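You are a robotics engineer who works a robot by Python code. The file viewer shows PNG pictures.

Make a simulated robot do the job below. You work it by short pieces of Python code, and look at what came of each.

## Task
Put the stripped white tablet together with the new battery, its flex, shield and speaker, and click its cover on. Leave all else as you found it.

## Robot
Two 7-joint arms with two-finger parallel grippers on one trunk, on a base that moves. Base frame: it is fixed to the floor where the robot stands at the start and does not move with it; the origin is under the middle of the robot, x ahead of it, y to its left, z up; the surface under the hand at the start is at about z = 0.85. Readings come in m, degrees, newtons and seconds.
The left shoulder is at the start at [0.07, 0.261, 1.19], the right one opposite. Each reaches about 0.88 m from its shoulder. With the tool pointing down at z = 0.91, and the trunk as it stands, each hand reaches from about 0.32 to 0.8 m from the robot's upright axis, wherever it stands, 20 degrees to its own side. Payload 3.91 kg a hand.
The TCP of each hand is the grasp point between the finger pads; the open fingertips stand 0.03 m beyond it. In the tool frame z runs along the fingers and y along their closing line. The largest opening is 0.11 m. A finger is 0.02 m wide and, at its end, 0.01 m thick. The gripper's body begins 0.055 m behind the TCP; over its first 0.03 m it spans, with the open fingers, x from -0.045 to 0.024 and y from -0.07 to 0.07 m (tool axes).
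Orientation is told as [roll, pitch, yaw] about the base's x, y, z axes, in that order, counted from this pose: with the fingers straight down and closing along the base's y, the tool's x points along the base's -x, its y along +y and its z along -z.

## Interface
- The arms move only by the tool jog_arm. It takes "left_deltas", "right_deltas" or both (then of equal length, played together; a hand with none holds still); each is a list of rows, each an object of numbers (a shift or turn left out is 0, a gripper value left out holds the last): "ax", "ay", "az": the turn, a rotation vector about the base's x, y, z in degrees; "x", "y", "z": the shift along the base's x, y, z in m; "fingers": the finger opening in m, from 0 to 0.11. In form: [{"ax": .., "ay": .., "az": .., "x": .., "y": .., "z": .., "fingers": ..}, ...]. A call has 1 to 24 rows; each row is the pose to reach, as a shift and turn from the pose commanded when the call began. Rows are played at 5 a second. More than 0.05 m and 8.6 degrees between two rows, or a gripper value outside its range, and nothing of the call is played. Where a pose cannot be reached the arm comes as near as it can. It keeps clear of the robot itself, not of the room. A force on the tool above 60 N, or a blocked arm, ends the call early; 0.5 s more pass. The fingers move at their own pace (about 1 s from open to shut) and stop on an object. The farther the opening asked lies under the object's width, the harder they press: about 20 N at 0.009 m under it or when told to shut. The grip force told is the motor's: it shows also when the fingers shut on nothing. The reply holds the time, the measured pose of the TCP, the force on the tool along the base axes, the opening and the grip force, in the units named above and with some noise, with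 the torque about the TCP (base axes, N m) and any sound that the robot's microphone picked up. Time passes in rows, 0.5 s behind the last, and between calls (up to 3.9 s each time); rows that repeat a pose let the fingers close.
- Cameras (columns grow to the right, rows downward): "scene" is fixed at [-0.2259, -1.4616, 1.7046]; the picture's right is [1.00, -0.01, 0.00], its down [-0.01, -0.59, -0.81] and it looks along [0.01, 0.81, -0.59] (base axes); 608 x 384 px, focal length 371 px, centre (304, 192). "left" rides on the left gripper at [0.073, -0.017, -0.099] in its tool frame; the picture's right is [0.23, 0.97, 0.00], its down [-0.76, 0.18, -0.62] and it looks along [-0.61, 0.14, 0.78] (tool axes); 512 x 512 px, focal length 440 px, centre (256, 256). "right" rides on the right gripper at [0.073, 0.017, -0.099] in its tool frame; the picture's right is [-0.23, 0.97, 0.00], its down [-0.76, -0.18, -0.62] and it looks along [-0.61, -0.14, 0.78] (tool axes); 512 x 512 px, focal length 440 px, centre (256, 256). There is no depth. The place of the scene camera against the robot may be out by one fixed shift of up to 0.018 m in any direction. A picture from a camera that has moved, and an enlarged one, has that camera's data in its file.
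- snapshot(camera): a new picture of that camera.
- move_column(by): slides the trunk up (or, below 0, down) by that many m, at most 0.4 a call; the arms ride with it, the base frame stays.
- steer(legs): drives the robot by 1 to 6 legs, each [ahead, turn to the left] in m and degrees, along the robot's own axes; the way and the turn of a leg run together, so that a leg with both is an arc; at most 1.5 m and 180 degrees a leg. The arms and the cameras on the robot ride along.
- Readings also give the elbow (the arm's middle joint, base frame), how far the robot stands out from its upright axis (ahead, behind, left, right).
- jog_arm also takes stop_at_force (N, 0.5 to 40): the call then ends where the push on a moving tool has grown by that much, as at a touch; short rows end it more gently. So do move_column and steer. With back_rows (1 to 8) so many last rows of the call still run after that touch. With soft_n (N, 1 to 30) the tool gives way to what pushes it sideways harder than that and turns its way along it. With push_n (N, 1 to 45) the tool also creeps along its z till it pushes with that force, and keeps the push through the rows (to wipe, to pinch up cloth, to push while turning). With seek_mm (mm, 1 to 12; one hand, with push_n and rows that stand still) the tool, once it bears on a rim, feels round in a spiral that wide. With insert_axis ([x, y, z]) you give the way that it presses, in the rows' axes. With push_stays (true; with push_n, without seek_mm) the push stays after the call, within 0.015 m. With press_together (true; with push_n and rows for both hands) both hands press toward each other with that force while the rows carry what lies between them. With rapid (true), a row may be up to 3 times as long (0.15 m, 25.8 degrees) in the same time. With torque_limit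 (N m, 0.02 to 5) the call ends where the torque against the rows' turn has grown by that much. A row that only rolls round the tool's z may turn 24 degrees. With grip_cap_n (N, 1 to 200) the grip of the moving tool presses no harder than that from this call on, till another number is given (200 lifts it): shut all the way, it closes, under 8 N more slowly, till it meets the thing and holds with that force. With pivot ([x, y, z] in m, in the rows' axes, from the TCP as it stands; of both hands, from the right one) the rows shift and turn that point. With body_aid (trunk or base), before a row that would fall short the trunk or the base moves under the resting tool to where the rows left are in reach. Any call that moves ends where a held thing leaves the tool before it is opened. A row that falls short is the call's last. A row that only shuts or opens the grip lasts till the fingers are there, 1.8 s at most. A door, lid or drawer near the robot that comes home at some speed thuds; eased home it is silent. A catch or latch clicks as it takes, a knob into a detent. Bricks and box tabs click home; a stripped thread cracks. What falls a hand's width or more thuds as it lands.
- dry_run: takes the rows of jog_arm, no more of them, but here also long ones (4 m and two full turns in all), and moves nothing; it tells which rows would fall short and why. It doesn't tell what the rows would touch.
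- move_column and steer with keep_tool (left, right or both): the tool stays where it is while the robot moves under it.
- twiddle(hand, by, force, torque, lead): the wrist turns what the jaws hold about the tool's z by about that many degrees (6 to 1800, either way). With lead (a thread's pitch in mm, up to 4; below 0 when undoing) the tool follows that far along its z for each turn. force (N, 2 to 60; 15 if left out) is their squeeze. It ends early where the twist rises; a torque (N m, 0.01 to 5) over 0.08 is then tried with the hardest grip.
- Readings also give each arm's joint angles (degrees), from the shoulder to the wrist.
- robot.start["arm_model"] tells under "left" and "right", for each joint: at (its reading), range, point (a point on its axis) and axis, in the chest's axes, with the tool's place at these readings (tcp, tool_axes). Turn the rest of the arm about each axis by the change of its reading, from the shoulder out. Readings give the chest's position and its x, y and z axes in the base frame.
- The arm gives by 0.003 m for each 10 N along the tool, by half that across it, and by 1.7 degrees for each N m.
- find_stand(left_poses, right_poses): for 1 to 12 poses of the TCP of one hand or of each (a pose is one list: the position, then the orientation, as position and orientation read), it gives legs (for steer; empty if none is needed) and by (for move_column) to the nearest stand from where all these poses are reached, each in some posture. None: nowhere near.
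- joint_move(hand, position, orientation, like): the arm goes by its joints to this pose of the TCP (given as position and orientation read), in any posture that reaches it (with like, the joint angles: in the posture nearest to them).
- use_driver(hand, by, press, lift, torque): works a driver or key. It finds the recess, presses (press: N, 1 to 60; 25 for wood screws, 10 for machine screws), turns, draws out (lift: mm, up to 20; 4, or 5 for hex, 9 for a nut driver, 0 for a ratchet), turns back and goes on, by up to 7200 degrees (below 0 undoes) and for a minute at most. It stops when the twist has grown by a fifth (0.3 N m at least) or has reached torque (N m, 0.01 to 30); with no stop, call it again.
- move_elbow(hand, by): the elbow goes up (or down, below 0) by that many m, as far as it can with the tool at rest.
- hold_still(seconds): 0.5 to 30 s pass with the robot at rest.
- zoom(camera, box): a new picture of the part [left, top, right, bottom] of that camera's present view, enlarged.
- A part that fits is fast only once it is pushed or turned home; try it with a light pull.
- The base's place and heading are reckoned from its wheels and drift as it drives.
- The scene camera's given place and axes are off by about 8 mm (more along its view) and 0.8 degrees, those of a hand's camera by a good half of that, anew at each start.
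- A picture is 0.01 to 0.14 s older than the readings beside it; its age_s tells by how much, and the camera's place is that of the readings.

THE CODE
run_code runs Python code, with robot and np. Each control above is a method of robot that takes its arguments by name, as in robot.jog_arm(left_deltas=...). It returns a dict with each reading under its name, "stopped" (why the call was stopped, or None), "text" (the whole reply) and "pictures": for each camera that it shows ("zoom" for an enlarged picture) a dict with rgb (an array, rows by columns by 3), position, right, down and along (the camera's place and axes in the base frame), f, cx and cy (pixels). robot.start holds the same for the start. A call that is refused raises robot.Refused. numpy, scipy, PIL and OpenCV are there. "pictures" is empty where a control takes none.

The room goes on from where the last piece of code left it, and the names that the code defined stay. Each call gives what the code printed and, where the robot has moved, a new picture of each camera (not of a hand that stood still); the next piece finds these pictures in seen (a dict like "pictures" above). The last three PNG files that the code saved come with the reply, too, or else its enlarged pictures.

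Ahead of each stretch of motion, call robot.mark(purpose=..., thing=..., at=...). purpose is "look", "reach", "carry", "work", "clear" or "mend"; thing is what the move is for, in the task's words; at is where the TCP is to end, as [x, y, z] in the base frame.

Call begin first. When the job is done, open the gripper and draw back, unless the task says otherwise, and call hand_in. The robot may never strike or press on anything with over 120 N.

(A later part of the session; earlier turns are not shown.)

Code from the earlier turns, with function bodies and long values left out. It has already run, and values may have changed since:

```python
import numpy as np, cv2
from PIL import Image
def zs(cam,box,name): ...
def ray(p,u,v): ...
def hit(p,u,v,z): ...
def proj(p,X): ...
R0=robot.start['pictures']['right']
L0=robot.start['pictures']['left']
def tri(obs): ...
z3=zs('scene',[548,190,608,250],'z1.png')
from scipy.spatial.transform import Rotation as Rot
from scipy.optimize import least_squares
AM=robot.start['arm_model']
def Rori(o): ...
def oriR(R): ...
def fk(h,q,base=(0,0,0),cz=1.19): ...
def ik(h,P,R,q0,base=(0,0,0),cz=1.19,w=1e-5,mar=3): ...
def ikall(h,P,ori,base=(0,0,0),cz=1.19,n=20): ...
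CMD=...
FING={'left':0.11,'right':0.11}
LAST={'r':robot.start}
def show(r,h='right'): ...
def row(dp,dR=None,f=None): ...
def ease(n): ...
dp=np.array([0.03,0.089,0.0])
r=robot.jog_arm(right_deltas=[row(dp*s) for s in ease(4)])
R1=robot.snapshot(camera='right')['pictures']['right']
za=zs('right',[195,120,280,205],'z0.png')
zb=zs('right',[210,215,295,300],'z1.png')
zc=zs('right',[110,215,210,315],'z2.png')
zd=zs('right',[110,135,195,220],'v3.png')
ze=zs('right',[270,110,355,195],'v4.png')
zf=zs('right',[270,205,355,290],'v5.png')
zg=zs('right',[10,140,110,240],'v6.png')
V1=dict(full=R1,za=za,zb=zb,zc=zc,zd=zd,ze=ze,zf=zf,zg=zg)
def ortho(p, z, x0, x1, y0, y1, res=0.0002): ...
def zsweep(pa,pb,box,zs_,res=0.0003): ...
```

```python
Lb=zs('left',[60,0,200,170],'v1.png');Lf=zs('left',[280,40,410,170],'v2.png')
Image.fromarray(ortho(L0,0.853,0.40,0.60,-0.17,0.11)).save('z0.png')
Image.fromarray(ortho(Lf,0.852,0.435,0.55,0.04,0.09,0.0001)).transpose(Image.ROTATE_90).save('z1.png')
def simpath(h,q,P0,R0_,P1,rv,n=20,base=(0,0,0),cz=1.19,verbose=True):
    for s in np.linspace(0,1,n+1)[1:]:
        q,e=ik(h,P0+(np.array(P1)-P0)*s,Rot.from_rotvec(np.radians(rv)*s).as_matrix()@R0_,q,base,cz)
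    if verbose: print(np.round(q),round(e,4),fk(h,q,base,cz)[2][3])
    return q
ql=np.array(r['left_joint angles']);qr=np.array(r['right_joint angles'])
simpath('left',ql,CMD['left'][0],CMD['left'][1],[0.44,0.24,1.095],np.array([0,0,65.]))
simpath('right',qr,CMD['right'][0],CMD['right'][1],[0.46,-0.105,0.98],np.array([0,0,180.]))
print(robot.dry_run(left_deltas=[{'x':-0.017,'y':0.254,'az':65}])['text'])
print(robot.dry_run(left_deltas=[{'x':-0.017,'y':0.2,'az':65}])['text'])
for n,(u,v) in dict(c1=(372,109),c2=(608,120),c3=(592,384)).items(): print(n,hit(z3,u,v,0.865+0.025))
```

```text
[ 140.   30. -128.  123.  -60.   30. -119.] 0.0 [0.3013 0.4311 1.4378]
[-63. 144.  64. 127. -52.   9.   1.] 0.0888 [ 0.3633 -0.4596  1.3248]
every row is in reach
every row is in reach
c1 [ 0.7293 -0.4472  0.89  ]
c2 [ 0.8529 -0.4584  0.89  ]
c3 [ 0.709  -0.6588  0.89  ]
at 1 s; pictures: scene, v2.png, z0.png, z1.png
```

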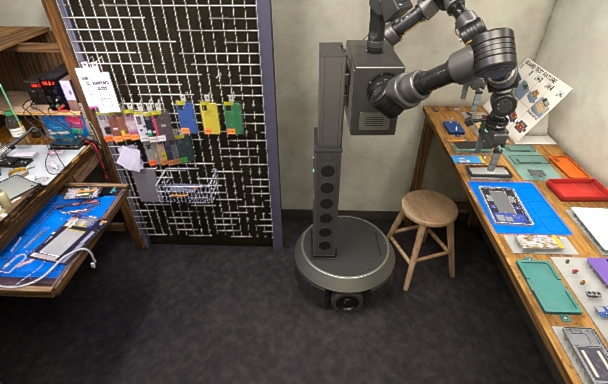

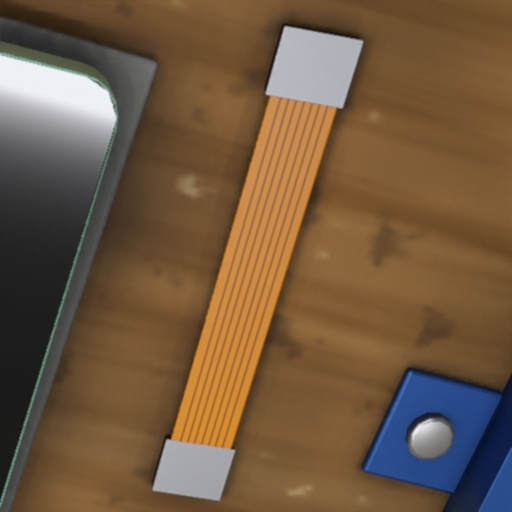

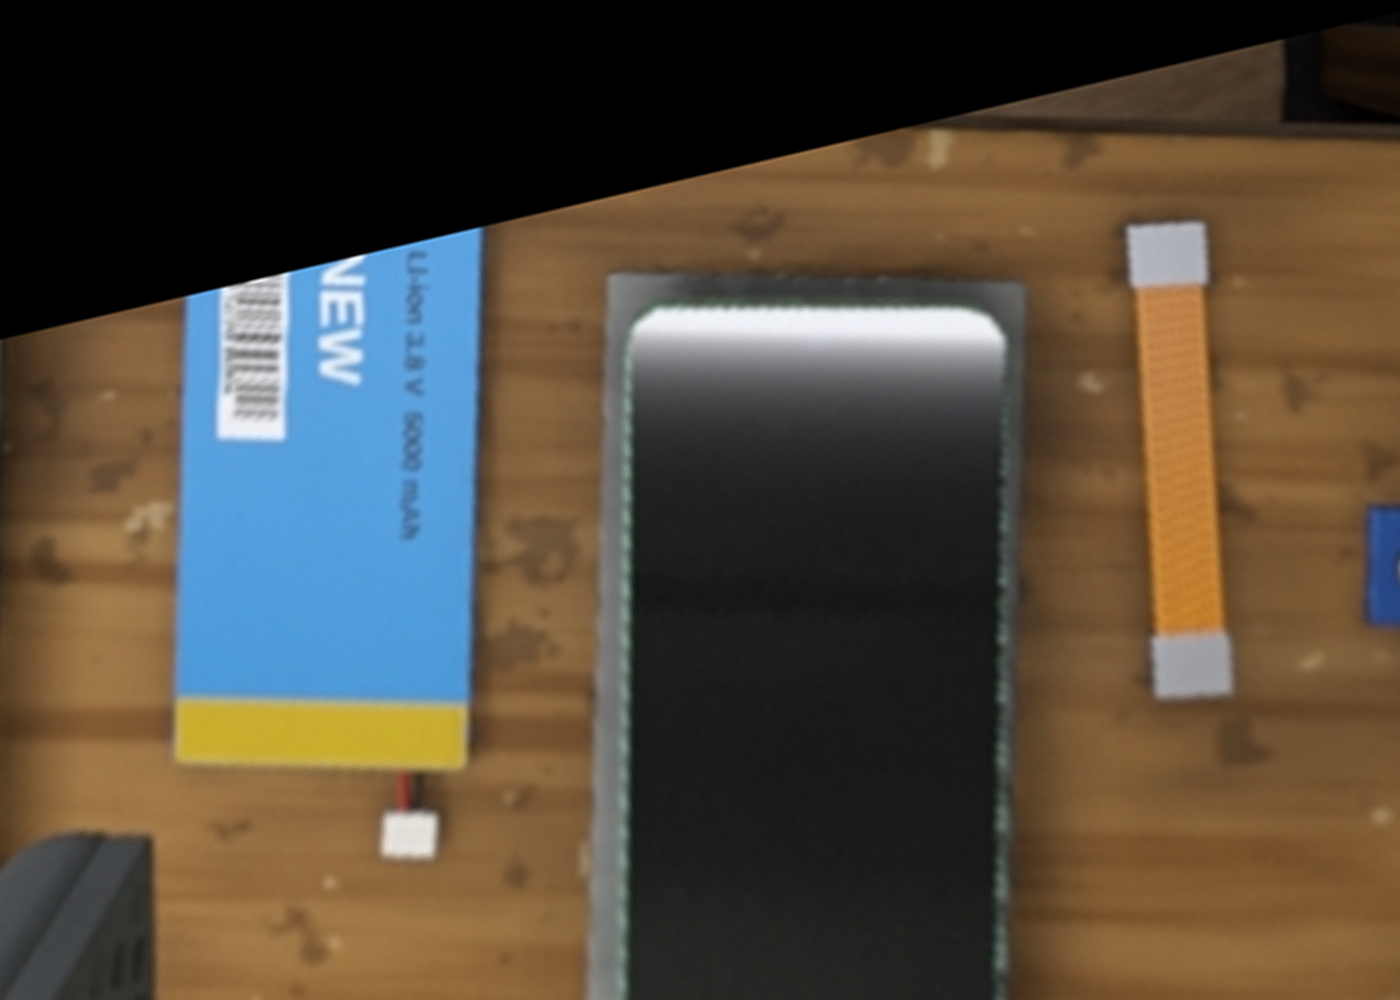

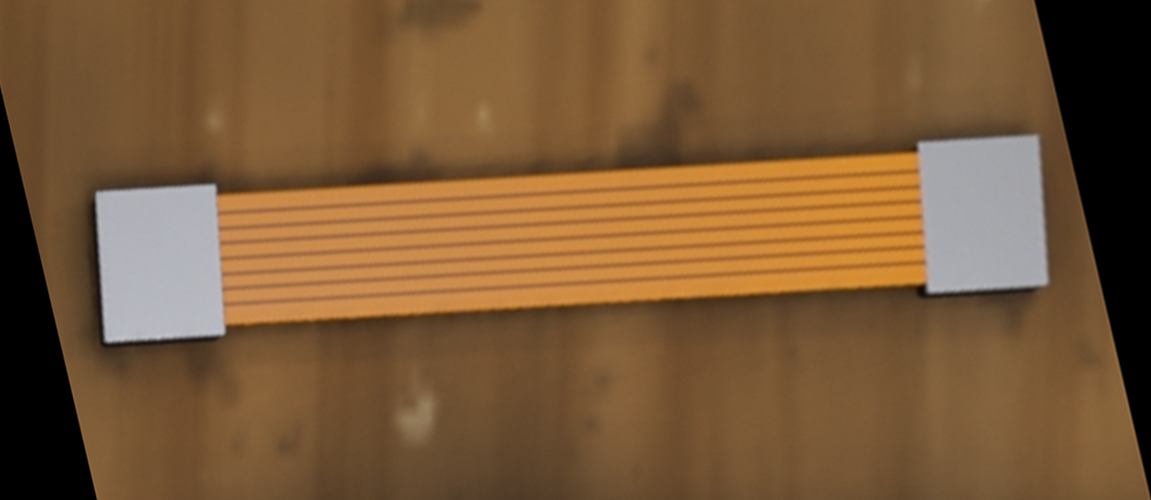

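```python
def best_q(h,P,base,cz,branch):
    # scan elbow families ignoring J7; returns solution with the largest joint margin
    rg=np.array(AM[h]['range']);best=None
    seeds={2:[[135,0,-120,100,-50,30,0],[120,45,-135,110,-60,15,0],[90,60,-100,95,-78,0,0],[120,100,-130,90,-50,10,0],[100,10,-120,40,-50,20,0]],1:[[-35,137,30,120,-54,19,0],[-20,100,10,100,-40,19,0],[-55,140,25,60,-40,10,0],[20,100,-30,100,-50,10,0]]}[branch]
    for s in seeds:
        def f(q):
            p,r_,_=fk(h,np.r_[q,0],base,cz)
            m=(q-rg[:6].mean(1))/(np.ptp(rg[:6],axis=1)/2)
            return np.r_[p-P,0.2*r_[:2,2],2e-4*m**5]
        o=least_squares(f,np.array(s[:6],float),bounds=(rg[:6,0],rg[:6,1]),max_nfev=50)
        if np.linalg.norm(o.fun[:5])<1e-3:
            mg=np.min(np.minimum(o.x-rg[:6,0],rg[:6,1]-o.x))
            if best is None or mg>best[0]: best=(round(mg),np.round(o.x),np.round(fk(h,np.r_[o.x,0],base,cz)[2][3],2))
    return best
TG=dict(batt=[0.46,-0.105,0.883],flex=[0.49,0.066,0.88],bay=[0.50,-0.37,0.888],gold=[0.51,-0.48,0.89],spk=[0.51,0.42,0.88],shield=[0.63,0.42,0.88])
for h,base,cz,br in [('left',(0,0,-55),1.19,2),('left',(0,0,-55),1.10,2),('right',(0,0,0),1.19,2),('right',(0,0,55),1.19,2),('right',(0,0,55),1.19,1)]:
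    print(h,base,cz,br)
    for n,P in TG.items(): print('  ',n,best_q(h,np.array(P),base,cz,br))
```

```text
left (0, 0, -55) 1.19 2
   batt (4, array([ 105.,   49., -124.,  140.,  -68.,  -10.]), array([0.62, 0.03, 1.24]))
   flex None
   bay (20, array([ 101.,   18., -121.,   82.,  -64.,   14.]), array([ 0.54, -0.15,  1.24]))
   gold (15, array([  94.,   -5., -132.,   33.,  -67.,   37.]), array([ 0.42, -0.25,  1.2 ]))
   spk (15, array([  40.,  132., -117.,  113.,  -18.,    9.]), array([0.41, 0.39, 1.36]))
   shield (22, array([  65.,  125., -103.,   91.,  -56.,   14.]), array([0.42, 0.42, 1.26]))
left (0, 0, -55) 1.1 2
   batt (0, array([ 131.,   45., -137.,  144.,  -60.,    5.]), array([0.59, 0.05, 1.27]))
   flex None
   bay (18, array([ 112.,   18., -123.,   85.,  -66.,   23.]), array([ 0.53, -0.14,  1.22]))
   gold (13, array([ 104.,   -5., -134.,   37.,  -71.,   44.]), array([ 0.42, -0.24,  1.17]))
   spk (6, array([  25.,  141., -110.,  117.,  -12.,   19.]), array([0.39, 0.34, 1.35]))
   shield (17, array([ 56., 130., -87.,  93., -65.,  20.]), array([0.4 , 0.42, 1.22]))
right (0, 0, 0) 1.19 2
   batt (21, array([ 102.,   12., -118.,  110.,  -63.,    3.]), array([ 0.44, -0.31,  1.26]))
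   flex (11, array([  95.,  -12., -108.,   77.,  -72.,    9.]), array([ 0.43, -0.15,  1.21]))
   bay (19, array([ 106.,   47., -125.,  104.,  -65.,    5.]), array([ 0.34, -0.52,  1.25]))
   gold (17, array([ 109.,   54., -130.,   92.,  -65.,   10.]), array([ 0.3 , -0.55,  1.25]))
   spk None
   shield None
right (0, 0, 55) 1.19 2
   batt None
   flex (4, array([ 105.,   60., -125.,  140.,  -70.,  -11.]), array([ 0.63, -0.1 ,  1.23]))
   bay (14, array([  38.,  133., -111.,  123.,  -21.,    2.]), array([ 0.41, -0.39,  1.37]))
   gold (15, array([  40.,  132., -123.,  103.,  -14.,   18.]), array([ 0.4 , -0.4 ,  1.36]))
   spk (19, array([  98.,   10., -122.,   64.,  -65.,   20.]), array([0.5 , 0.19, 1.22]))
   shield (6, array([  92.,    4., -141.,   27.,  -63.,   45.]), array([0.47, 0.22, 1.18]))
right (0, 0, 55) 1.19 1
   batt None
   flex (5, array([-57., 134.,  22., 139., -44., -13.]), array([ 0.61, -0.05,  1.32]))
   bay (21, array([  -1.,  123., -110.,  123.,   18.,    3.]), array([ 0.52, -0.29,  1.37]))
   gold (21, array([ -14.,  110., -126.,  101.,   48.,   13.]), array([ 0.56, -0.29,  1.3 ]))
   spk (10, array([  94.,   12., -111.,   61.,  -74.,   13.]), array([0.51, 0.19, 1.2 ]))
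   shield (6, array([  92.,    4., -141.,   27.,  -63.,   45.]), array([0.47, 0.22, 1.18]))
at 1 s; pictures: none, as the robot has not moved
```

```python
for P in ([0.38,0.17,1.14],[0.33,0.15,1.14],[0.33,0.2,1.14],[0.30,0.18,1.10],[0.34,0.18,1.2]):
    print(P,end=' ');simpath('left',ql,CMD['left'][0],CMD['left'][1],P,np.array([0,0,55.]))
# joint-space swing of the right arm into its other posture
for yaw in (0,180):
    qs=[q for q in ikall('right',[0.46,-0.13,0.99],[0,0,yaw],n=16)]
    for q in qs:
        path=np.array([fk('right',qr+(q-qr)*s)[0] for s in np.linspace(0,1,11)])
        print(yaw,np.round(q),'ext',path.min(0),path.max(0))
```

```text
[0.38, 0.17, 1.14] [ 145.   25. -117.  130.  -57.   37. -111.] 0.0 [0.2831 0.3947 1.4739]
[0.33, 0.15, 1.14] [ 147.   24. -110.  138.  -52.   38.  -98.] 0.0 [0.2737 0.386  1.4846]
[0.33, 0.2, 1.14] [ 150.   31. -116.  141.  -54.   38. -105.] 0.0 [0.2489 0.4308 1.4781]
[0.3, 0.18, 1.1] [ 162.   10. -144.  141.  -21.   33. -102.] 0.0246 [0.2085 0.3108 1.5398]
[0.34, 0.18, 1.2] [ 154.   29. -112.  131.  -59.   49. -109.] 0.0 [0.2304 0.4168 1.4964]
180 [ 108.   20. -102.  115.  -78.   13.    5.] ext [ 0.3656 -0.4675  0.9284] [ 0.46   -0.13    1.0441]
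180 [106.  20. -99. 115. -81.  12.   4.] ext [ 0.365  -0.4693  0.9262] [ 0.46   -0.13    1.0441]
180 [106.  20. -99. 115. -80.  12.   4.] ext [ 0.3651 -0.4689  0.9265] [ 0.46   -0.13    1.0441]
180 [106.  20. -99. 115. -81.  12.   4.] ext [ 0.3649 -0.4694  0.9261] [ 0.46   -0.13    1.0441]
at 1 s; pictures: none, as the robot has not moved
```

```python
def family(h,P,ori,q0,j,vals,base=(0,0,0),cz=1.19):
    rg=np.array(AM[h]['range']);q=np.array(q0,float);out=[]
    for v in vals:
        def f(q):
            p,r_,_=fk(h,q,base,cz);return np.r_[p-P,0.2*Rot.from_matrix(r_@Rori(ori).T).as_rotvec(),0.01*(q[j]-v)]
        o=least_squares(f,np.clip(q,rg[:,0]+.1,rg[:,1]-.1),bounds=(rg[:,0],rg[:,1]));q=o.x
        print('  ',np.round(q),round(np.linalg.norm(o.fun[:6]),4),fk(h,q,base,cz)[2][3]);out.append(q)
    return out
for P in ([0.40,0.22,1.13],[0.40,0.26,1.16],[0.36,0.2,1.16]):
    print(P);family('left',np.array(P),[0,0,55],[145,20,-130,125,-50,35,-115],2,[-125,-135,-143])
```

```text
[0.4, 0.22, 1.13]
   [ 147.   30. -125.  129.  -58.   36. -121.] 0.0 [0.2716 0.4258 1.4658]
   [ 152.   26. -135.  129.  -48.   36. -120.] 0.0 [0.2513 0.4037 1.4911]
   [ 157.   21. -143.  129.  -39.   36. -120.] 0.0 [0.2354 0.3803 1.5099]
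[0.4, 0.26, 1.16]
   [ 150.   35. -125.  126.  -65.   40. -130.] 0.0 [0.2451 0.4578 1.4628]
   [ 156.   31. -135.  127.  -56.   41. -129.] 0.0 [0.2255 0.4388 1.4868]
   [ 160.   27. -143.  127.  -47.   41. -129.] 0.0 [0.2103 0.4183 1.5054]
[0.36, 0.2, 1.16]
   [ 155.   27. -125.  133.  -51.   41. -113.] 0.0 [0.2312 0.4122 1.4983]
   [ 161.   23. -135.  133.  -41.   41. -113.] 0.0 [0.206  0.388  1.5206]
   [ 165.   18. -143.  133.  -32.   41. -113.] 0.0 [0.1863 0.3626 1.5366]
at 1 s; pictures: none, as the robot has not moved
```

```python
from scipy.spatial.transform import Slerp
def plan_rows(h,wps,speed=0.035,rot=7.5,f=None,fstart=0.0):
    """wps: list of (P, R or None); smooth rows through the waypoints, as deltas from the commanded pose"""
    P0,R0_=CMD[h];Ps=[P0];Rs=[R0_]
    for P,R in wps: Ps.append(np.array(P,float));Rs.append(Rs[-1] if R is None else R)
    L=[0]
    for i in range(1,len(Ps)):
        L.append(L[-1]+max(np.linalg.norm(Ps[i]-Ps[i-1])/speed,np.degrees(Rot.from_matrix(Rs[i]@Rs[i-1].T).magnitude())/rot,1e-6))
    n=int(np.ceil(L[-1]));sl=Slerp(L,Rot.from_matrix(np.array(Rs)))
    s=np.arange(1,n+1)/n
    s=(0.78*s+0.22*(3*s*s-2*s**3))*L[-1]
    out=[]
    for t in s:
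        t=min(t,L[-1]);P=np.array([np.interp(t,L,[p[k] for p in Ps]) for k in range(3)])
        out.append((P,sl(t).as_matrix()))
    return out
def torows(h,poses,f=None):
    P0,R0_=CMD[h];rows=[];prev=np.zeros(3)
    for i,(P,R) in enumerate(poses):
        rows.append(row(P-P0,R@R0_.T,f))
    return rows
def go(h,wps,speed=0.035,rot=7.5,f=None,hold=0,**kw):
    poses=plan_rows(h,wps,speed,rot);poses+= [poses[-1]]*hold
    while poses:
        part,poses=poses[:24],poses[24:]
        r=robot.jog_arm(**{h+'_deltas':torows(h,part,f)},**kw)
        LAST['r']=r
        if r['stopped']:
            CMD[h]=[np.array(r[h+'_position']),Rori(r[h+'_orientation'])];break
        CMD[h]=[part[-1][0].copy(),part[-1][1].copy()]
    if f is not None: FING[h]=f
    show(r,h);return r
robot.mark(purpose='clear',thing='new battery',at=[0.35,0.15,1.19])
r=go('left',[([0.35,0.15,1.19],Rori([0,0,52]))])
print(r['stands out'])
L1=robot.snapshot(camera='left')['pictures']['left']
print(proj(L1,[0.51,0.41,0.85]),proj(L1,[0.63,0.42,0.85]))
```

```text
t 3.3 stop None | pos [0.3489, 0.1521, 1.192] ori [-0.1, -0.2, 52.3] F [1.2, 0.7, -0.7] T [-0.04, 0.01, 0.02] open 0.1099 grip 0.1 q [150.5, 24.4, -109.2, 128.8, -58.7, 46.7, -109.4] elb [0.255, 0.3887, 1.4956]
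    ["left joints allow a turn about the tool's z of: [60.0, -280.0]"]
[0.456, 0.284, 0.461, 0.584]
[227.6261 270.9997] [154.5398 302.7396]
at 3 s; pictures: scene, left
```

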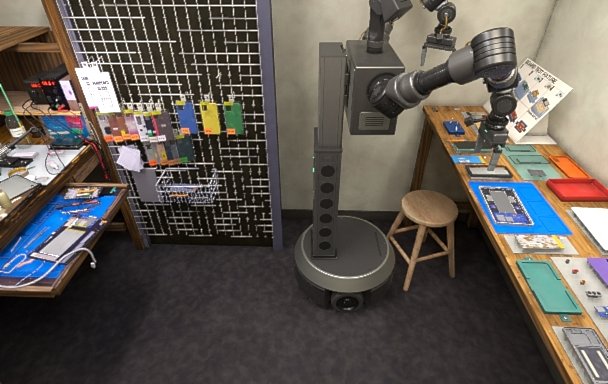

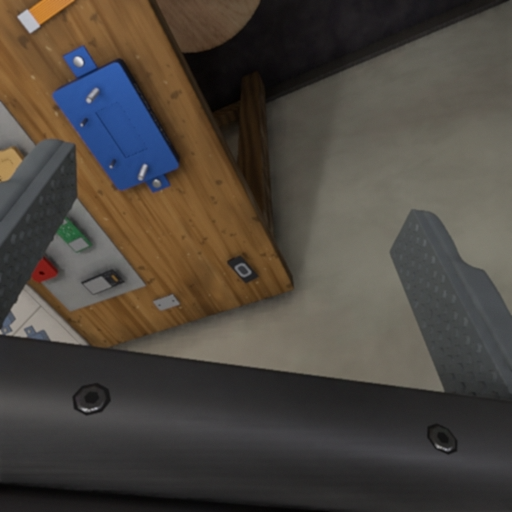

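```python
Ls=zs('left',[200,228,285,313],'z0.png');Lh=zs('left',[125,260,210,345],'z1.png')
A=ortho(Ls,0.853,0.46,0.53,0.37,0.47,0.0002);B=ortho(Lh,0.853,0.58,0.65,0.37,0.47,0.0002)
Image.fromarray(np.vstack([A,B])).resize((1000,1400),Image.BICUBIC).save('z2.png')
print(hit(L1,294,290,0.85),hit(L1,105,347,0.85),hit(L1,300,86,0.0),hit(L1,500,3,0.0))
```

```text
[0.4428 0.4782 0.85  ] [0.7517 0.4697 0.85  ] [0.3759 0.5059 0.    ] [-0.1664  0.5237 -0.    ]
at 3 s; pictures: z0.png, z1.png, z2.png
```

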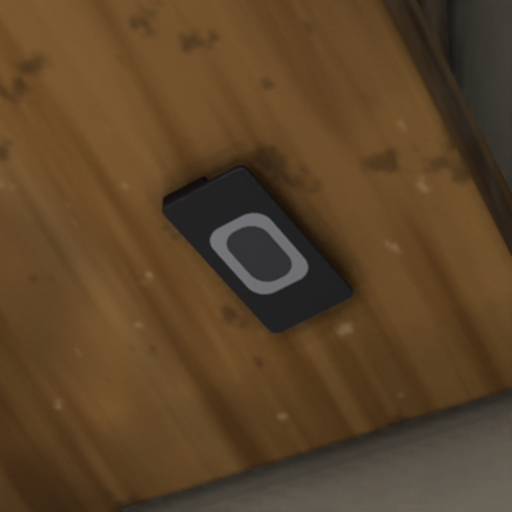

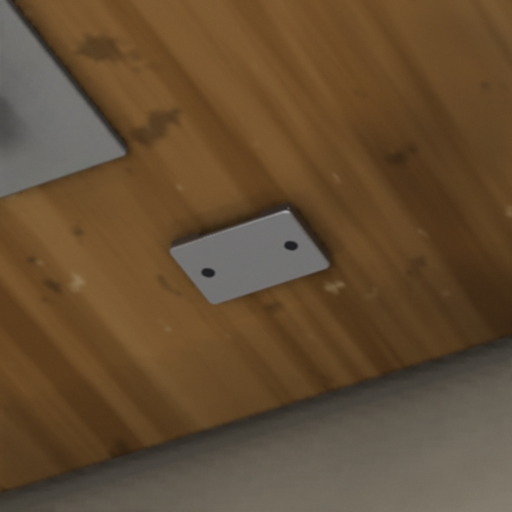

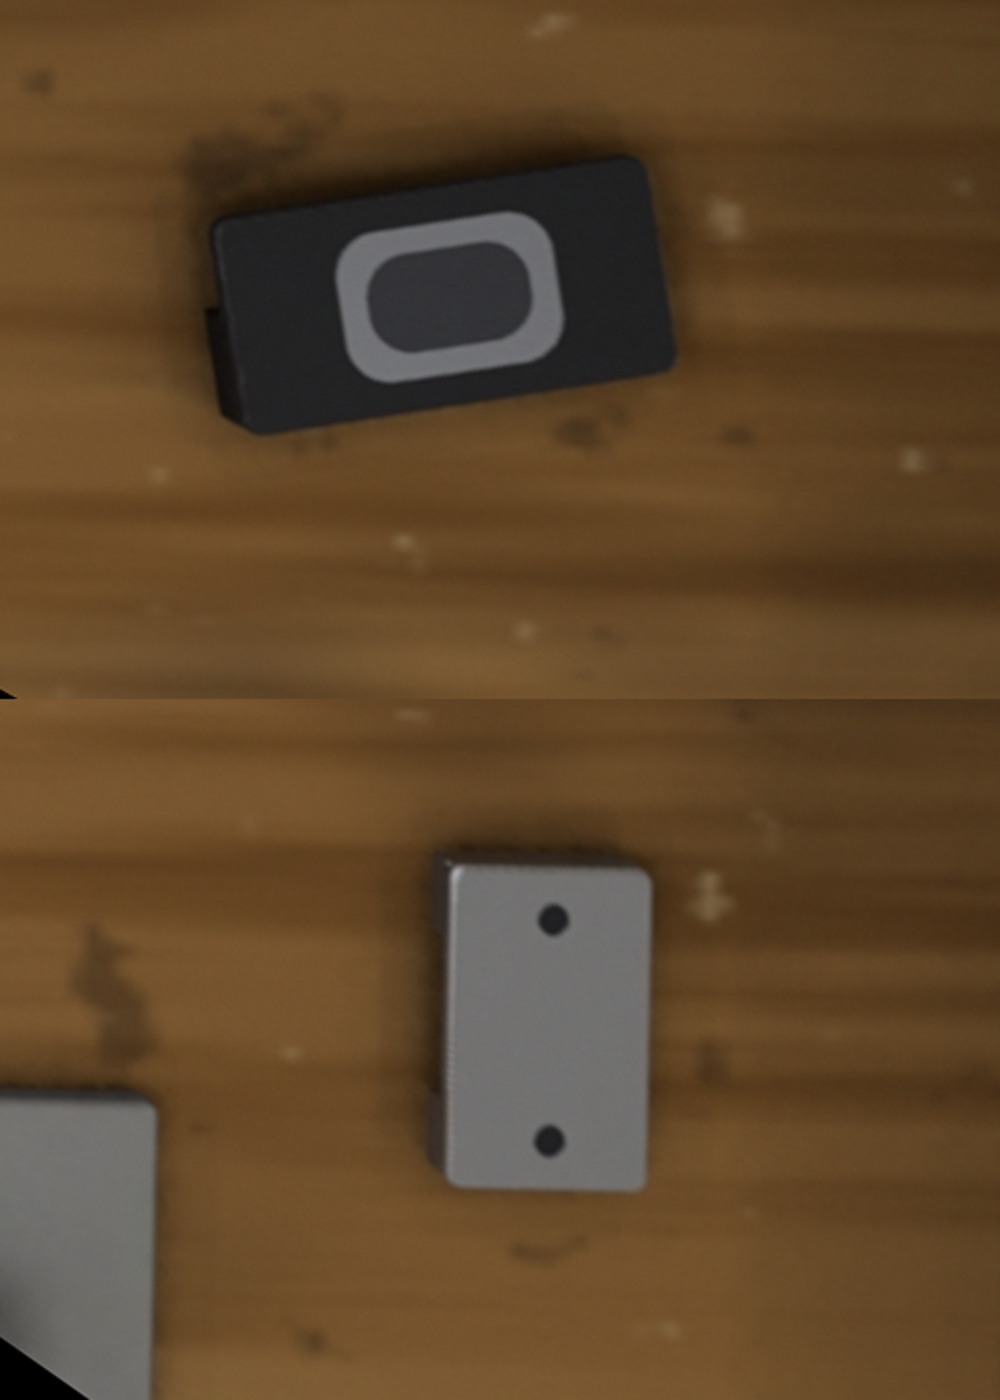

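```python
def mosaic(views,z,x0,x1,y0,y1,res):
    out=None
    for p in sorted(views,key=lambda p:p['f']):
        im=ortho(p,z,x0,x1,y0,y1,res)
        q=dict(p);q['rgb']=np.full(p['rgb'].shape,255,np.uint8);m=ortho(q,z,x0,x1,y0,y1,res)[...,0]>254
        if out is None: out=im
        out[m]=im[m]
    return out
def gam(im,g=0.5): return (255*(im/255.)**g).astype(np.uint8)
zh=zs('right',[275,160,360,245],'v7.png');V1['zh']=zh
M=mosaic(V1.values(),0.858,0.43,0.585,-0.40,-0.30,0.000125)
Image.fromarray(np.clip((M.astype(float)-30)*3.2,0,255).astype(np.uint8)).save('z0.png')
zo=zs('scene',[25,210,105,265],'z1.png')
zi=zs('scene',[475,178,535,218],'z2.png')
```

```text
at 3 s; pictures: z0.png, z1.png, z2.png
```

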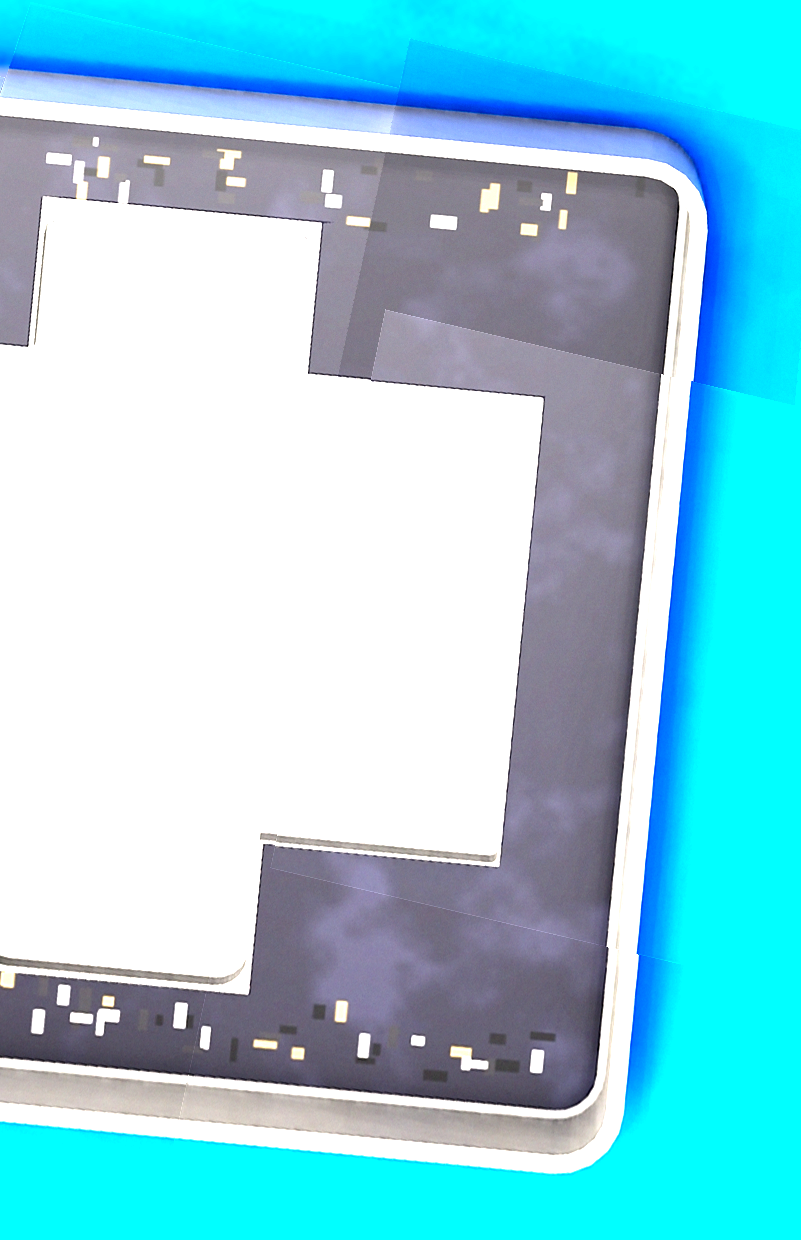

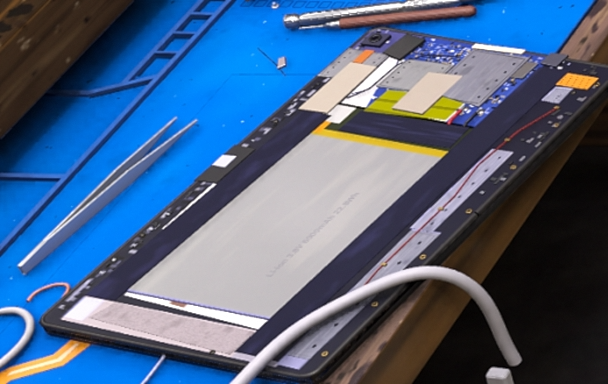

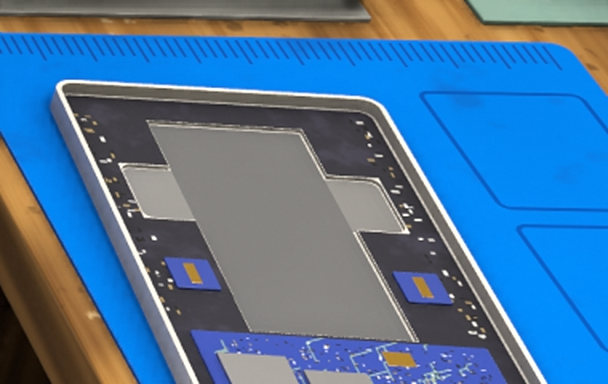

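```python
qr=np.array(r['right_joint angles'])
Pb=np.array([0.50,-0.125,1.01])
fam=family('right',Pb,[0,0,178.3],[108,20,-102,115,-78,13,5],2,[-105,-115,-125,-135])
for q in fam:
    pts=[]
    for s in np.linspace(0,1,11):
        p,R,J=fk('right',qr+(q-qr)*s);pts.append(np.r_[p,np.degrees(np.arccos(-R[2,2])),J[3]])
    print(np.round(q));print(np.round(np.array(pts)[::2],3))
```

```text
[ 111.   18. -105.  105.  -77.   17.   -2.] 0.0 [ 0.4176 -0.3461  1.3157]
   [ 117.   16. -115.  106.  -66.   21.    0.] 0.0 [ 0.4064 -0.3356  1.3486]
   [ 123.   13. -125.  107.  -55.   23.    3.] 0.0 [ 0.3934 -0.3187  1.3799]
   [ 129.    9. -135.  108.  -43.   26.    6.] 0.0 [ 0.3787 -0.295   1.4082]
code22:8: RuntimeWarning: invalid value encountered in arccos
  p,R,J=fk('right',qr+(q-qr)*s);pts.append(np.r_[p,np.degrees(np.arccos(-R[2,2])),J[3]])
[ 111.   18. -105.  105.  -77.   17.   -2.]
[[ 0.408 -0.353  1.03   0.031  0.258 -0.504  1.412]
 [ 0.381 -0.474  1.03  14.291  0.116 -0.606  1.339]
 [ 0.388 -0.438  0.956 32.206  0.102 -0.638  1.187]
 [ 0.438 -0.291  0.928 43.307  0.223 -0.595  1.098]
 [ 0.465 -0.156  0.957 33.231  0.371 -0.489  1.154]
 [ 0.5   -0.125  1.01     nan  0.418 -0.346  1.316]]
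[ 117.   16. -115.  106.  -66.   21.    0.]
[[ 0.408 -0.353  1.03   0.031  0.258 -0.504  1.412]
 [ 0.381 -0.468  1.028 16.063  0.113 -0.608  1.337]
 [ 0.392 -0.419  0.956 36.24   0.104 -0.638  1.182]
 [ 0.441 -0.262  0.937 47.656  0.234 -0.59   1.101]
 [ 0.458 -0.132  0.963 35.62   0.379 -0.48   1.175]
 [ 0.5   -0.125  1.01     nan  0.406 -0.336  1.349]]
[ 123.   13. -125.  107.  -55.   23.    3.]
[[ 0.408 -0.353  1.03   0.031  0.258 -0.504  1.412]
 [ 0.38  -0.462  1.025 18.189  0.11  -0.609  1.333]
 [ 0.397 -0.398  0.955 40.731  0.108 -0.637  1.174]
 [ 0.442 -0.229  0.946 52.36   0.248 -0.583  1.103]
 [ 0.449 -0.105  0.967 38.118  0.388 -0.467  1.196]
 [ 0.5   -0.125  1.01     nan  0.393 -0.319  1.38 ]]
[ 129.    9. -135.  108.  -43.   26.    6.]
[[ 0.408 -0.353  1.03   0.031  0.258 -0.504  1.412]
 [ 0.381 -0.455  1.021 20.668  0.107 -0.612  1.328]
 [ 0.404 -0.374  0.956 45.683  0.114 -0.636  1.164]
 [ 0.441 -0.192  0.956 57.407  0.265 -0.574  1.104]
 [ 0.436 -0.077  0.97  40.723  0.398 -0.449  1.217]
 [ 0.5   -0.125  1.01     nan  0.379 -0.295  1.408]]
at 3 s; pictures: none, as the robot has not moved
```

```python
Pb=np.array([0.50,-0.125,1.02])
robot.mark(purpose='reach',thing='new battery',at=Pb.tolist())
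try:
    r=robot.joint_move(hand='right',position=Pb.tolist(),orientation=[0,0,178.3],like=[123,13,-125,107,-55,23,3])
    show(r);CMD['right']=[Pb.copy(),Rori([0,0,178.3])]
    R2=robot.snapshot(camera='right')['pictures']['right']
except robot.Refused as e: print('refused',e)
```

```text
refused it found no way there; nothing moved
at 3 s; pictures: scene
```

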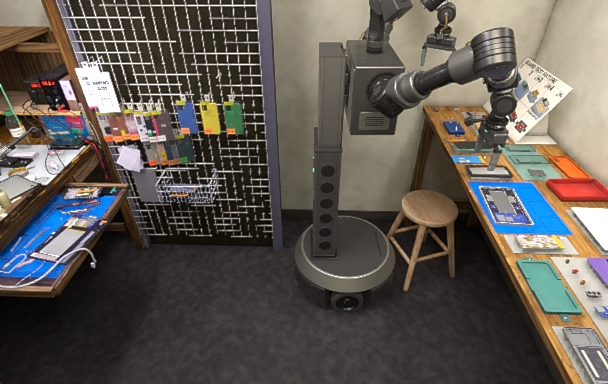

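```python
def tool_pts(p,R):
    L=np.array([[0,0.065,0.03],[0,-0.065,0.03],[0.1,0.017,-0.09],[-0.045,0.07,-0.055],[-0.045,-0.07,-0.055]]);return L@R.T+p
import io,contextlib
for P in ([0.50,-0.125,0.98],[0.50,-0.125,1.06],[0.50,-0.125,1.10],[0.55,-0.125,1.03],[0.50,-0.2,1.06],[0.45,-0.125,1.0]):
    with contextlib.redirect_stdout(io.StringIO()):
        fam=family('right',np.array(P),[0,0,178.3],[108,20,-102,115,-78,13,5],2,[-115,-128,-140])
    for q in fam:
        T=[fk('right',qr+(q-qr)*s) for s in np.linspace(0,1,21)]
        zm=min(t[0][2] for t in T);zl=min(tool_pts(t[0],t[1])[:,2].min() for t in T)
        print(P,np.round(q),'dip',round(min(P[2],1.03)-zm,3),'lowest',round(zl,3))
```

```text
[0.5, -0.125, 0.98] [ 113.   16. -115.  106.  -66.   17.    0.] dip 0.063 lowest 0.877
[0.5, -0.125, 0.98] [ 121.   12. -128.  107.  -52.   20.    4.] dip 0.054 lowest 0.883
[0.5, -0.125, 0.98] [ 127.    6. -140.  108.  -38.   23.    8.] dip 0.046 lowest 0.886
[0.5, -0.125, 1.06] [ 124.   16. -115.  105.  -67.   27.   -1.] dip 0.07 lowest 0.917
[0.5, -0.125, 1.06] [ 131.   12. -128.  106.  -52.   31.    3.] dip 0.063 lowest 0.92
[0.5, -0.125, 1.06] [ 137.    6. -140.  108.  -37.   34.    8.] dip 0.057 lowest 0.922
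[0.5, -0.125, 1.1] [ 128.   15. -115.  103.  -68.   33.   -2.] dip 0.054 lowest 0.931
[0.5, -0.125, 1.1] [ 136.   11. -128.  105.  -53.   37.    2.] dip 0.047 lowest 0.935
[0.5, -0.125, 1.1] [ 142.    6. -140.  106.  -37.   40.    7.] dip 0.042 lowest 0.936
[0.55, -0.125, 1.03] [ 117.   13. -115.   92.  -71.   25.  -11.] dip 0.109 lowest 0.881
[0.55, -0.125, 1.03] [ 124.   10. -128.   94.  -56.   31.   -5.] dip 0.101 lowest 0.885
[0.55, -0.125, 1.03] [ 129.    5. -140.   96.  -41.   34.    0.] dip 0.095 lowest 0.887
[0.5, -0.2, 1.06] [ 123.   26. -115.  109.  -72.   25.   -8.] dip 0.073 lowest 0.92
[0.5, -0.2, 1.06] [ 131.   22. -128.  110.  -58.   28.   -5.] dip 0.069 lowest 0.92
[0.5, -0.2, 1.06] [ 137.   17. -140.  111.  -45.   31.   -2.] dip 0.066 lowest 0.919
[0.45, -0.125, 1.0] [ 119.   17. -115.  118.  -63.   17.   11.] dip 0.052 lowest 0.904
[0.45, -0.125, 1.0] [ 127.   12. -128.  119.  -49.   19.   13.] dip 0.043 lowest 0.909
[0.45, -0.125, 1.0] [ 133.    6. -140.  119.  -34.   20.   15.] dip 0.036 lowest 0.913
at 3 s; pictures: none, as the robot has not moved
```

```python
Pb=np.array([0.46,-0.108,1.0])
q=family('right',Pb,[0,0,178.3],[127,12,-128,119,-49,19,13],2,[-134])[0]
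T=[fk('right',qr+(q-qr)*s) for s in np.linspace(0,1,21)];print('dip',1.0-min(t[0][2] for t in T))
robot.mark(purpose='reach',thing='new battery',at=Pb.tolist())
try:
    r=robot.joint_move(hand='right',position=Pb.tolist(),orientation=[0,0,178.3],like=q.tolist())
    show(r);CMD['right']=[Pb.copy(),Rori([0,0,178.3])];LAST['r']=r
    R2=robot.snapshot(camera='right')['pictures']['right']
except robot.Refused as e: print('refused',e)
```

```text
[ 130.    7. -134.  116.  -40.   21.   14.] 0.0 [ 0.3747 -0.2816  1.4154]
dip 0.04116322155355567
refused it found no way there; nothing moved
at 3 s; pictures: scene
```

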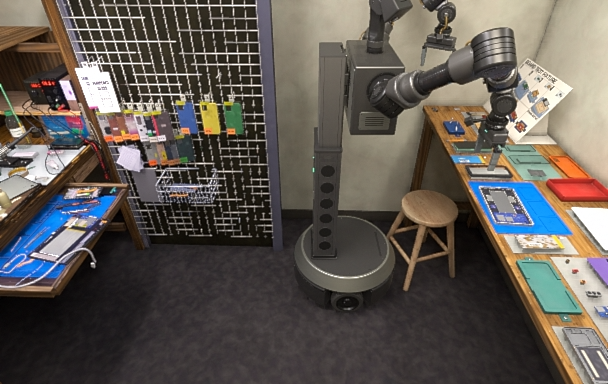

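```python
d=Pb-CMD['right'][0]
print(robot.dry_run(right_deltas=[{'x':d[0],'y':d[1],'z':d[2],'az':178.0}])['text'])
print(robot.dry_run(right_deltas=[{'x':0.06,'y':0.25,'z':-0.147,'az':178.0}])['text'])
print(robot.find_stand(right_poses=[[0.47,-0.105,0.883,0,0,178],[0.49,0.066,0.883,0,0,183],[0.5,-0.37,0.888,0,0,85],[0.51,-0.48,0.89,0,0,85]]))
for hd in (15,25,35,45):
  for cz in (1.19,1.28):
    print(hd,cz,[best_q('right',np.array(TG[n]),(0,0,hd),cz,1) for n in ('batt','flex','bay')])
```

```text
right hand would fall short: row 1 (row 1: joint 1, 2 at its end (1 is at the shoulder); short by 0.108 m and 75.0 degrees; another posture of the arm reaches the last pose; with body_aid the robot looks for a place from which the rows are in reach)
right hand would fall short: row 1 (row 1: joint 1, 2 at its end (1 is at the shoulder); short by 0.149 m and 89.0 degrees; another posture of the arm reaches the last pose; with body_aid the robot looks for a place from which the rows are in reach)
{'stopped': None, 'text': 'legs: []\nby: 0.0', 'legs': [], 'by': 0.0, 'pictures': {}}
15 1.19 [(12, array([  98.,   33., -112.,  126.,  -72.,   -5.]), array([ 0.5 , -0.32,  1.23])), (12, array([  96.,    8., -108.,   98.,  -72.,    3.]), array([ 0.51, -0.16,  1.22])), (21, array([-45., 123.,  10., 118., -45.,   3.]), array([ 0.38, -0.49,  1.32]))]
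15 1.28 [(10, array([  81.,   33., -106.,  117.,  -74.,  -16.]), array([ 0.5 , -0.32,  1.22])), (10, array([  81.,    8., -104.,   88.,  -74.,   -8.]), array([ 0.5 , -0.16,  1.21])), (9, array([ 63.,  72., -82., 108., -75., -13.]), array([ 0.35, -0.54,  1.22]))]
25 1.19 [(8, array([ 101.,   45., -117.,  136.,  -71.,   -8.]), array([ 0.54, -0.31,  1.23])), (13, array([  97.,   21., -110.,  110.,  -71.,    0.]), array([ 0.55, -0.15,  1.22])), (21, array([ -8., 105., -18., 123., -60.,  -1.]), array([ 0.37, -0.52,  1.27]))]
25 1.28 [(10, array([  79.,   46., -107.,  126.,  -74.,  -21.]), array([ 0.53, -0.32,  1.22])), (10, array([  81.,   21., -105.,  101.,  -74.,  -11.]), array([ 0.54, -0.15,  1.22])), (21, array([-45., 102.,   2., 116., -47.,  -9.]), array([ 0.4 , -0.51,  1.32]))]
35 1.19 [(1, array([-56., 138.,  19., 143., -40., -17.]), array([ 0.56, -0.23,  1.33])), (11, array([  96.,   34., -110.,  121.,  -73.,   -4.]), array([ 0.58, -0.14,  1.22])), (18, array([ 18., 116., -62., 126., -43.,  -1.]), array([ 0.38, -0.48,  1.33]))]
35 1.28 [(9, array([  74.,   60., -104.,  134.,  -75.,  -25.]), array([ 0.55, -0.31,  1.21])), (10, array([  80.,   34., -105.,  112.,  -74.,  -15.]), array([ 0.58, -0.14,  1.22])), (26, array([  1., 105., -59., 118., -31.,  -9.]), array([ 0.43, -0.47,  1.36]))]
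45 1.19 [None, (11, array([  98.,   47., -114.,  131.,  -73.,   -7.]), array([ 0.61, -0.12,  1.22])), (18, array([ 28., 125., -89., 126., -29.,  -0.]), array([ 0.4 , -0.43,  1.36]))]
45 1.28 [(4, array([ 56.,  74., -89., 140., -75., -30.]), array([ 0.56, -0.31,  1.21])), (10, array([  78.,   47., -105.,  121.,  -74.,  -19.]), array([ 0.61, -0.12,  1.21])), (26, array([-23., 113., -74., 118.,   8.,  -7.]), array([ 0.53, -0.35,  1.39]))]
at 3 s; pictures: scene
```

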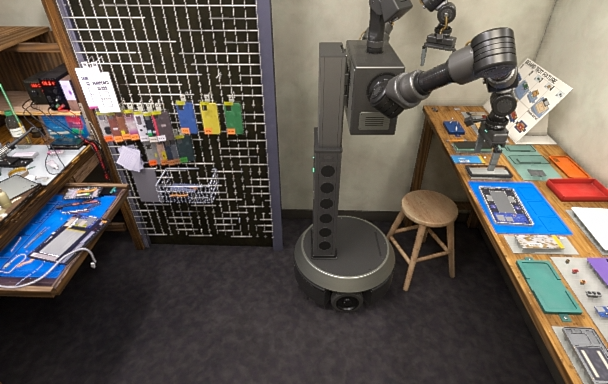

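```python
done=False
for P in ([0.46,-0.108,1.06],[0.42,-0.108,1.03],[0.46,-0.108,1.12],[0.41,-0.108,1.08],[0.40,-0.16,1.03],[0.40,-0.108,1.14]):
    for j3 in (-130,-115,-141,-100):
        with contextlib.redirect_stdout(io.StringIO()):
            q=family('right',np.array(P),[0,0,178.3],[127,12,-128,119,-49,19,13],2,[j3])[0]
        T=[fk('right',qr+(q-qr)*s) for s in np.linspace(0,1,21)]
        dip=min(P[2],1.03)-min(t[0][2] for t in T)
        robot.mark(purpose='reach',thing='new battery',at=P)
        try:
            r=robot.joint_move(hand='right',position=P,orientation=[0,0,178.3],like=q.tolist())
            print('OK',P,np.round(q),round(dip,3));show(r);CMD['right']=[np.array(P),Rori([0,0,178.3])];LAST['r']=r
            R2=robot.snapshot(camera='right')['pictures']['right'];done=True;break
        except robot.Refused as e: print('refused',P,np.round(q),round(dip,3),e)
    if done: break
```

```text
refused [0.46, -0.108, 1.06] [ 136.    9. -130.  115.  -44.   30.   13.] 0.044 it found no way there; nothing moved
refused [0.46, -0.108, 1.06] [ 127.   14. -115.  113.  -62.   27.    9.] 0.053 it found no way there; nothing moved
refused [0.46, -0.108, 1.06] [ 142.    3. -141.  115.  -30.   31.   16.] 0.039 it found no way there; nothing moved
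refused [0.46, -0.108, 1.06] [ 117.   17. -100.  112.  -78.   23.    7.] 0.063 it found no way there; nothing moved
refused [0.42, -0.108, 1.03] [ 135.    8. -130.  123.  -41.   22.   20.] 0.044 it found no way there; nothing moved
refused [0.42, -0.108, 1.03] [ 125.   14. -115.  123.  -59.   20.   18.] 0.054 it found no way there; nothing moved
refused [0.42, -0.108, 1.03] [ 141.    2. -141.  124.  -27.   23.   22.] 0.039 it found no way there; nothing moved
refused [0.42, -0.108, 1.03] [ 115.   17. -100.  122.  -75.   19.   17.] 0.066 it found no way there; nothing moved
refused [0.46, -0.108, 1.12] [ 143.    9. -130.  112.  -44.   39.   11.] 0.021 it found no way there; nothing moved
refused [0.46, -0.108, 1.12] [ 134.   14. -115.  110.  -63.   36.    7.] 0.028 it found no way there; nothing moved
refused [0.46, -0.108, 1.12] [ 149.    4. -141.  112.  -29.   41.   15.] 0.017 it found no way there; nothing moved
refused [0.46, -0.108, 1.12] [ 125.   17. -100.  109.  -79.   31.    4.] 0.036 it found no way there; nothing moved
refused [0.41, -0.108, 1.08] [ 143.    9. -130.  124.  -38.   30.   21.] 0.018 it found no way there; nothing moved
refused [0.41, -0.108, 1.08] [ 133.   15. -115.  123.  -56.   28.   19.] 0.025 it found no way there; nothing moved
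refused [0.41, -0.108, 1.08] [ 149.    3. -141.  124.  -24.   30.   23.] 0.015 it found no way there; nothing moved
refused [0.41, -0.108, 1.08] [ 123.   18. -100.  123.  -73.   27.   18.] 0.035 it found no way there; nothing moved
refused [0.4, -0.16, 1.03] [ 135.   17. -130.  131.  -45.   19.   18.] 0.045 it found no way there; nothing moved
refused [0.4, -0.16, 1.03] [ 126.   23. -115.  131.  -61.   18.   18.] 0.052 it found no way there; nothing moved
refused [0.4, -0.16, 1.03] [ 142.   11. -141.  131.  -32.   19.   18.] 0.042 it found no way there; nothing moved
refused [0.4, -0.16, 1.03] [ 116.   26. -100.  131.  -76.   18.   17.] 0.059 it found no way there; nothing moved
refused [0.4, -0.108, 1.14] [ 152.   10. -130.  122.  -36.   40.   21.] 0.0 it found no way there; nothing moved
refused [0.4, -0.108, 1.14] [ 143.   16. -115.  122.  -55.   38.   19.] 0.0 it found no way there; nothing moved
refused [0.4, -0.108, 1.14] [ 158.    4. -141.  122.  -22.   40.   23.] 0.0 it found no way there; nothing moved
refused [0.4, -0.108, 1.14] [ 132.   18. -100.  121.  -71.   36.   17.] 0.005 it found no way there; nothing moved
at 3 s; pictures: scene
```

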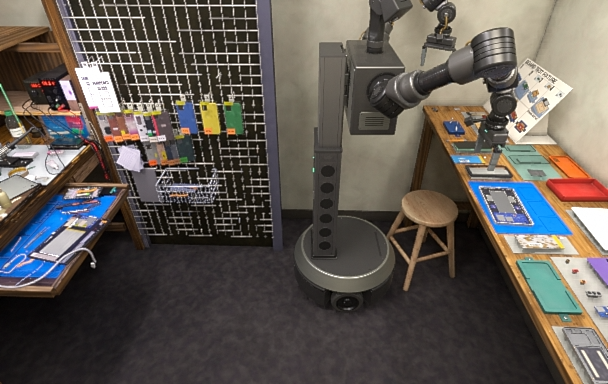

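```python
done=False
for P,yaw in (([0.46,-0.108,1.0],178.3),([0.46,-0.108,1.06],178.3),([0.46,-0.108,1.12],178.3)):
    robot.mark(purpose='reach',thing='new battery',at=P)
    try:
        r=robot.joint_move(hand='right',position=P,orientation=[0,0,yaw])
        print('OK',P,yaw);show(r);CMD['right']=[np.array(P),Rori([0,0,yaw])];LAST['r']=r
        R2=robot.snapshot(camera='right')['pictures']['right'];done=True;break
    except robot.Refused as e: print('refused',P,yaw,e)
```

```text
refused [0.46, -0.108, 1.0] 178.3 it found no way there; nothing moved
refused [0.46, -0.108, 1.06] 178.3 it found no way there; nothing moved
refused [0.46, -0.108, 1.12] 178.3 it found no way there; nothing moved
at 3 s; pictures: scene
```

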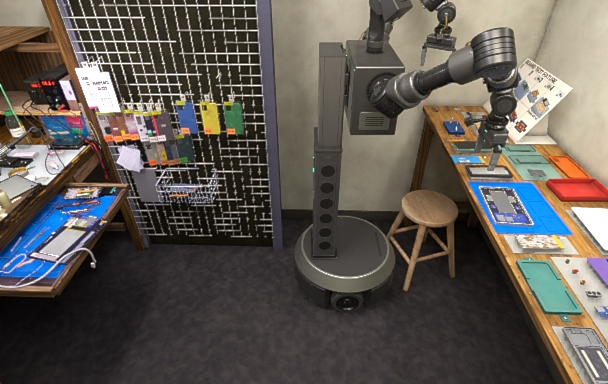

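```python
TG['spk']=[0.49,0.414,0.881];TG['shield']=[0.612,0.425,0.881];TG['gold']=[0.511,-0.479,0.89];TG['batt']=[0.47,-0.105,0.881]
TG['battup']=[0.47,-0.105,0.96];TG['flexup']=[0.49,0.066,0.96];TG['goldup']=[0.511,-0.479,0.93]
for hd,cz in [(-52,1.24),(-58,1.24),(-58,1.29),(-64,1.29)]:
    print(hd,cz)
    for n,P in TG.items(): print('  ',n,best_q('left',np.array(P),(0,0,hd),cz,2))
```

```text
-52 1.24
   batt (14, array([  94.,   47., -121.,  130.,  -66.,  -15.]), array([0.62, 0.04, 1.24]))
   flex (2, array([  87.,   81., -116.,  142.,  -71.,  -23.]), array([0.59, 0.26, 1.22]))
   bay (23, array([  95.,   12., -122.,   74.,  -61.,   13.]), array([ 0.52, -0.16,  1.26]))
   gold None
   spk (17, array([  58.,  130., -120.,  114.,  -32.,   -0.]), array([0.37, 0.45, 1.35]))
   shield (26, array([  75.,  121., -111.,   91.,  -56.,    7.]), array([0.41, 0.45, 1.27]))
   battup (7, array([ 110.,   47., -123.,  137.,  -68.,   -4.]), array([0.62, 0.05, 1.32]))
   flexup None
   goldup (1, array([  93.,  -12., -146.,   29.,  -57.,   49.]), array([ 0.4 , -0.24,  1.23]))
-58 1.24
   batt (9, array([  93.,   55., -121.,  135.,  -68.,  -18.]), array([0.63, 0.03, 1.24]))
   flex (0, array([-17.,  94., -20., 144., -63., -26.]), array([0.6 , 0.25, 1.25]))
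   bay (23, array([  96.,   22., -122.,   83.,  -61.,    9.]), array([ 0.55, -0.16,  1.26]))
   gold (18, array([  90.,    1., -126.,   38.,  -66.,   28.]), array([ 0.44, -0.25,  1.22]))
   spk (15, array([  49.,  130., -132.,  112.,  -12.,    4.]), array([0.42, 0.4 , 1.37]))
   shield (19, array([  74.,  128., -116.,   89.,  -51.,   11.]), array([0.42, 0.42, 1.29]))
   battup (1, array([ 112.,   55., -126.,  143.,  -69.,   -6.]), array([0.63, 0.04, 1.31]))
   flexup None
   goldup (16, array([  94.,    3., -126.,   43.,  -68.,   28.]), array([ 0.45, -0.25,  1.25]))
-58 1.29
   batt (15, array([  82.,   55., -117.,  129.,  -66.,  -24.]), array([0.63, 0.04, 1.24]))
   flex (7, array([ 52.,  88., -96., 137., -58., -32.]), array([0.6 , 0.25, 1.26]))
   bay (24, array([  89.,   21., -119.,   78.,  -60.,    5.]), array([ 0.55, -0.17,  1.27]))
   gold (17, array([  82.,   -3., -130.,   26.,  -63.,   31.]), array([ 0.42, -0.26,  1.22]))
   spk (12, array([  71.,  134., -135.,  106.,  -30.,   -1.]), array([0.37, 0.44, 1.35]))
   shield (21, array([  83.,  125., -126.,   84.,  -49.,    8.]), array([0.43, 0.42, 1.3 ]))
   battup (6, array([ 100.,   55., -123.,  138.,  -69.,  -14.]), array([0.63, 0.04, 1.31]))
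   flexup None
   goldup (18, array([  88.,    1., -126.,   35.,  -66.,   27.]), array([ 0.44, -0.25,  1.26]))
-64 1.29
   batt (11, array([  78.,   64., -115.,  133.,  -66.,  -27.]), array([0.64, 0.03, 1.24]))
   flex (6, array([  57.,   96., -111.,  138.,  -46.,  -34.]), array([0.6 , 0.23, 1.29]))
   bay (22, array([  88.,   31., -117.,   85.,  -62.,    1.]), array([ 0.57, -0.17,  1.27]))
   gold (22, array([  87.,   12., -125.,   49.,  -60.,   20.]), array([ 0.48, -0.26,  1.25]))
   spk (6, array([  71.,  140., -141.,  102.,  -26.,    3.]), array([0.38, 0.41, 1.36]))
   shield (16, array([  81.,  131., -131.,   80.,  -44.,   13.]), array([0.43, 0.39, 1.3 ]))
   battup (1, array([ 103.,   64., -128.,  143.,  -69.,  -17.]), array([0.64, 0.03, 1.31]))
   flexup None
   goldup (18, array([  90.,   15., -120.,   53.,  -66.,   18.]), array([ 0.49, -0.25,  1.28]))
at 3 s; pictures: none, as the robot has not moved
```

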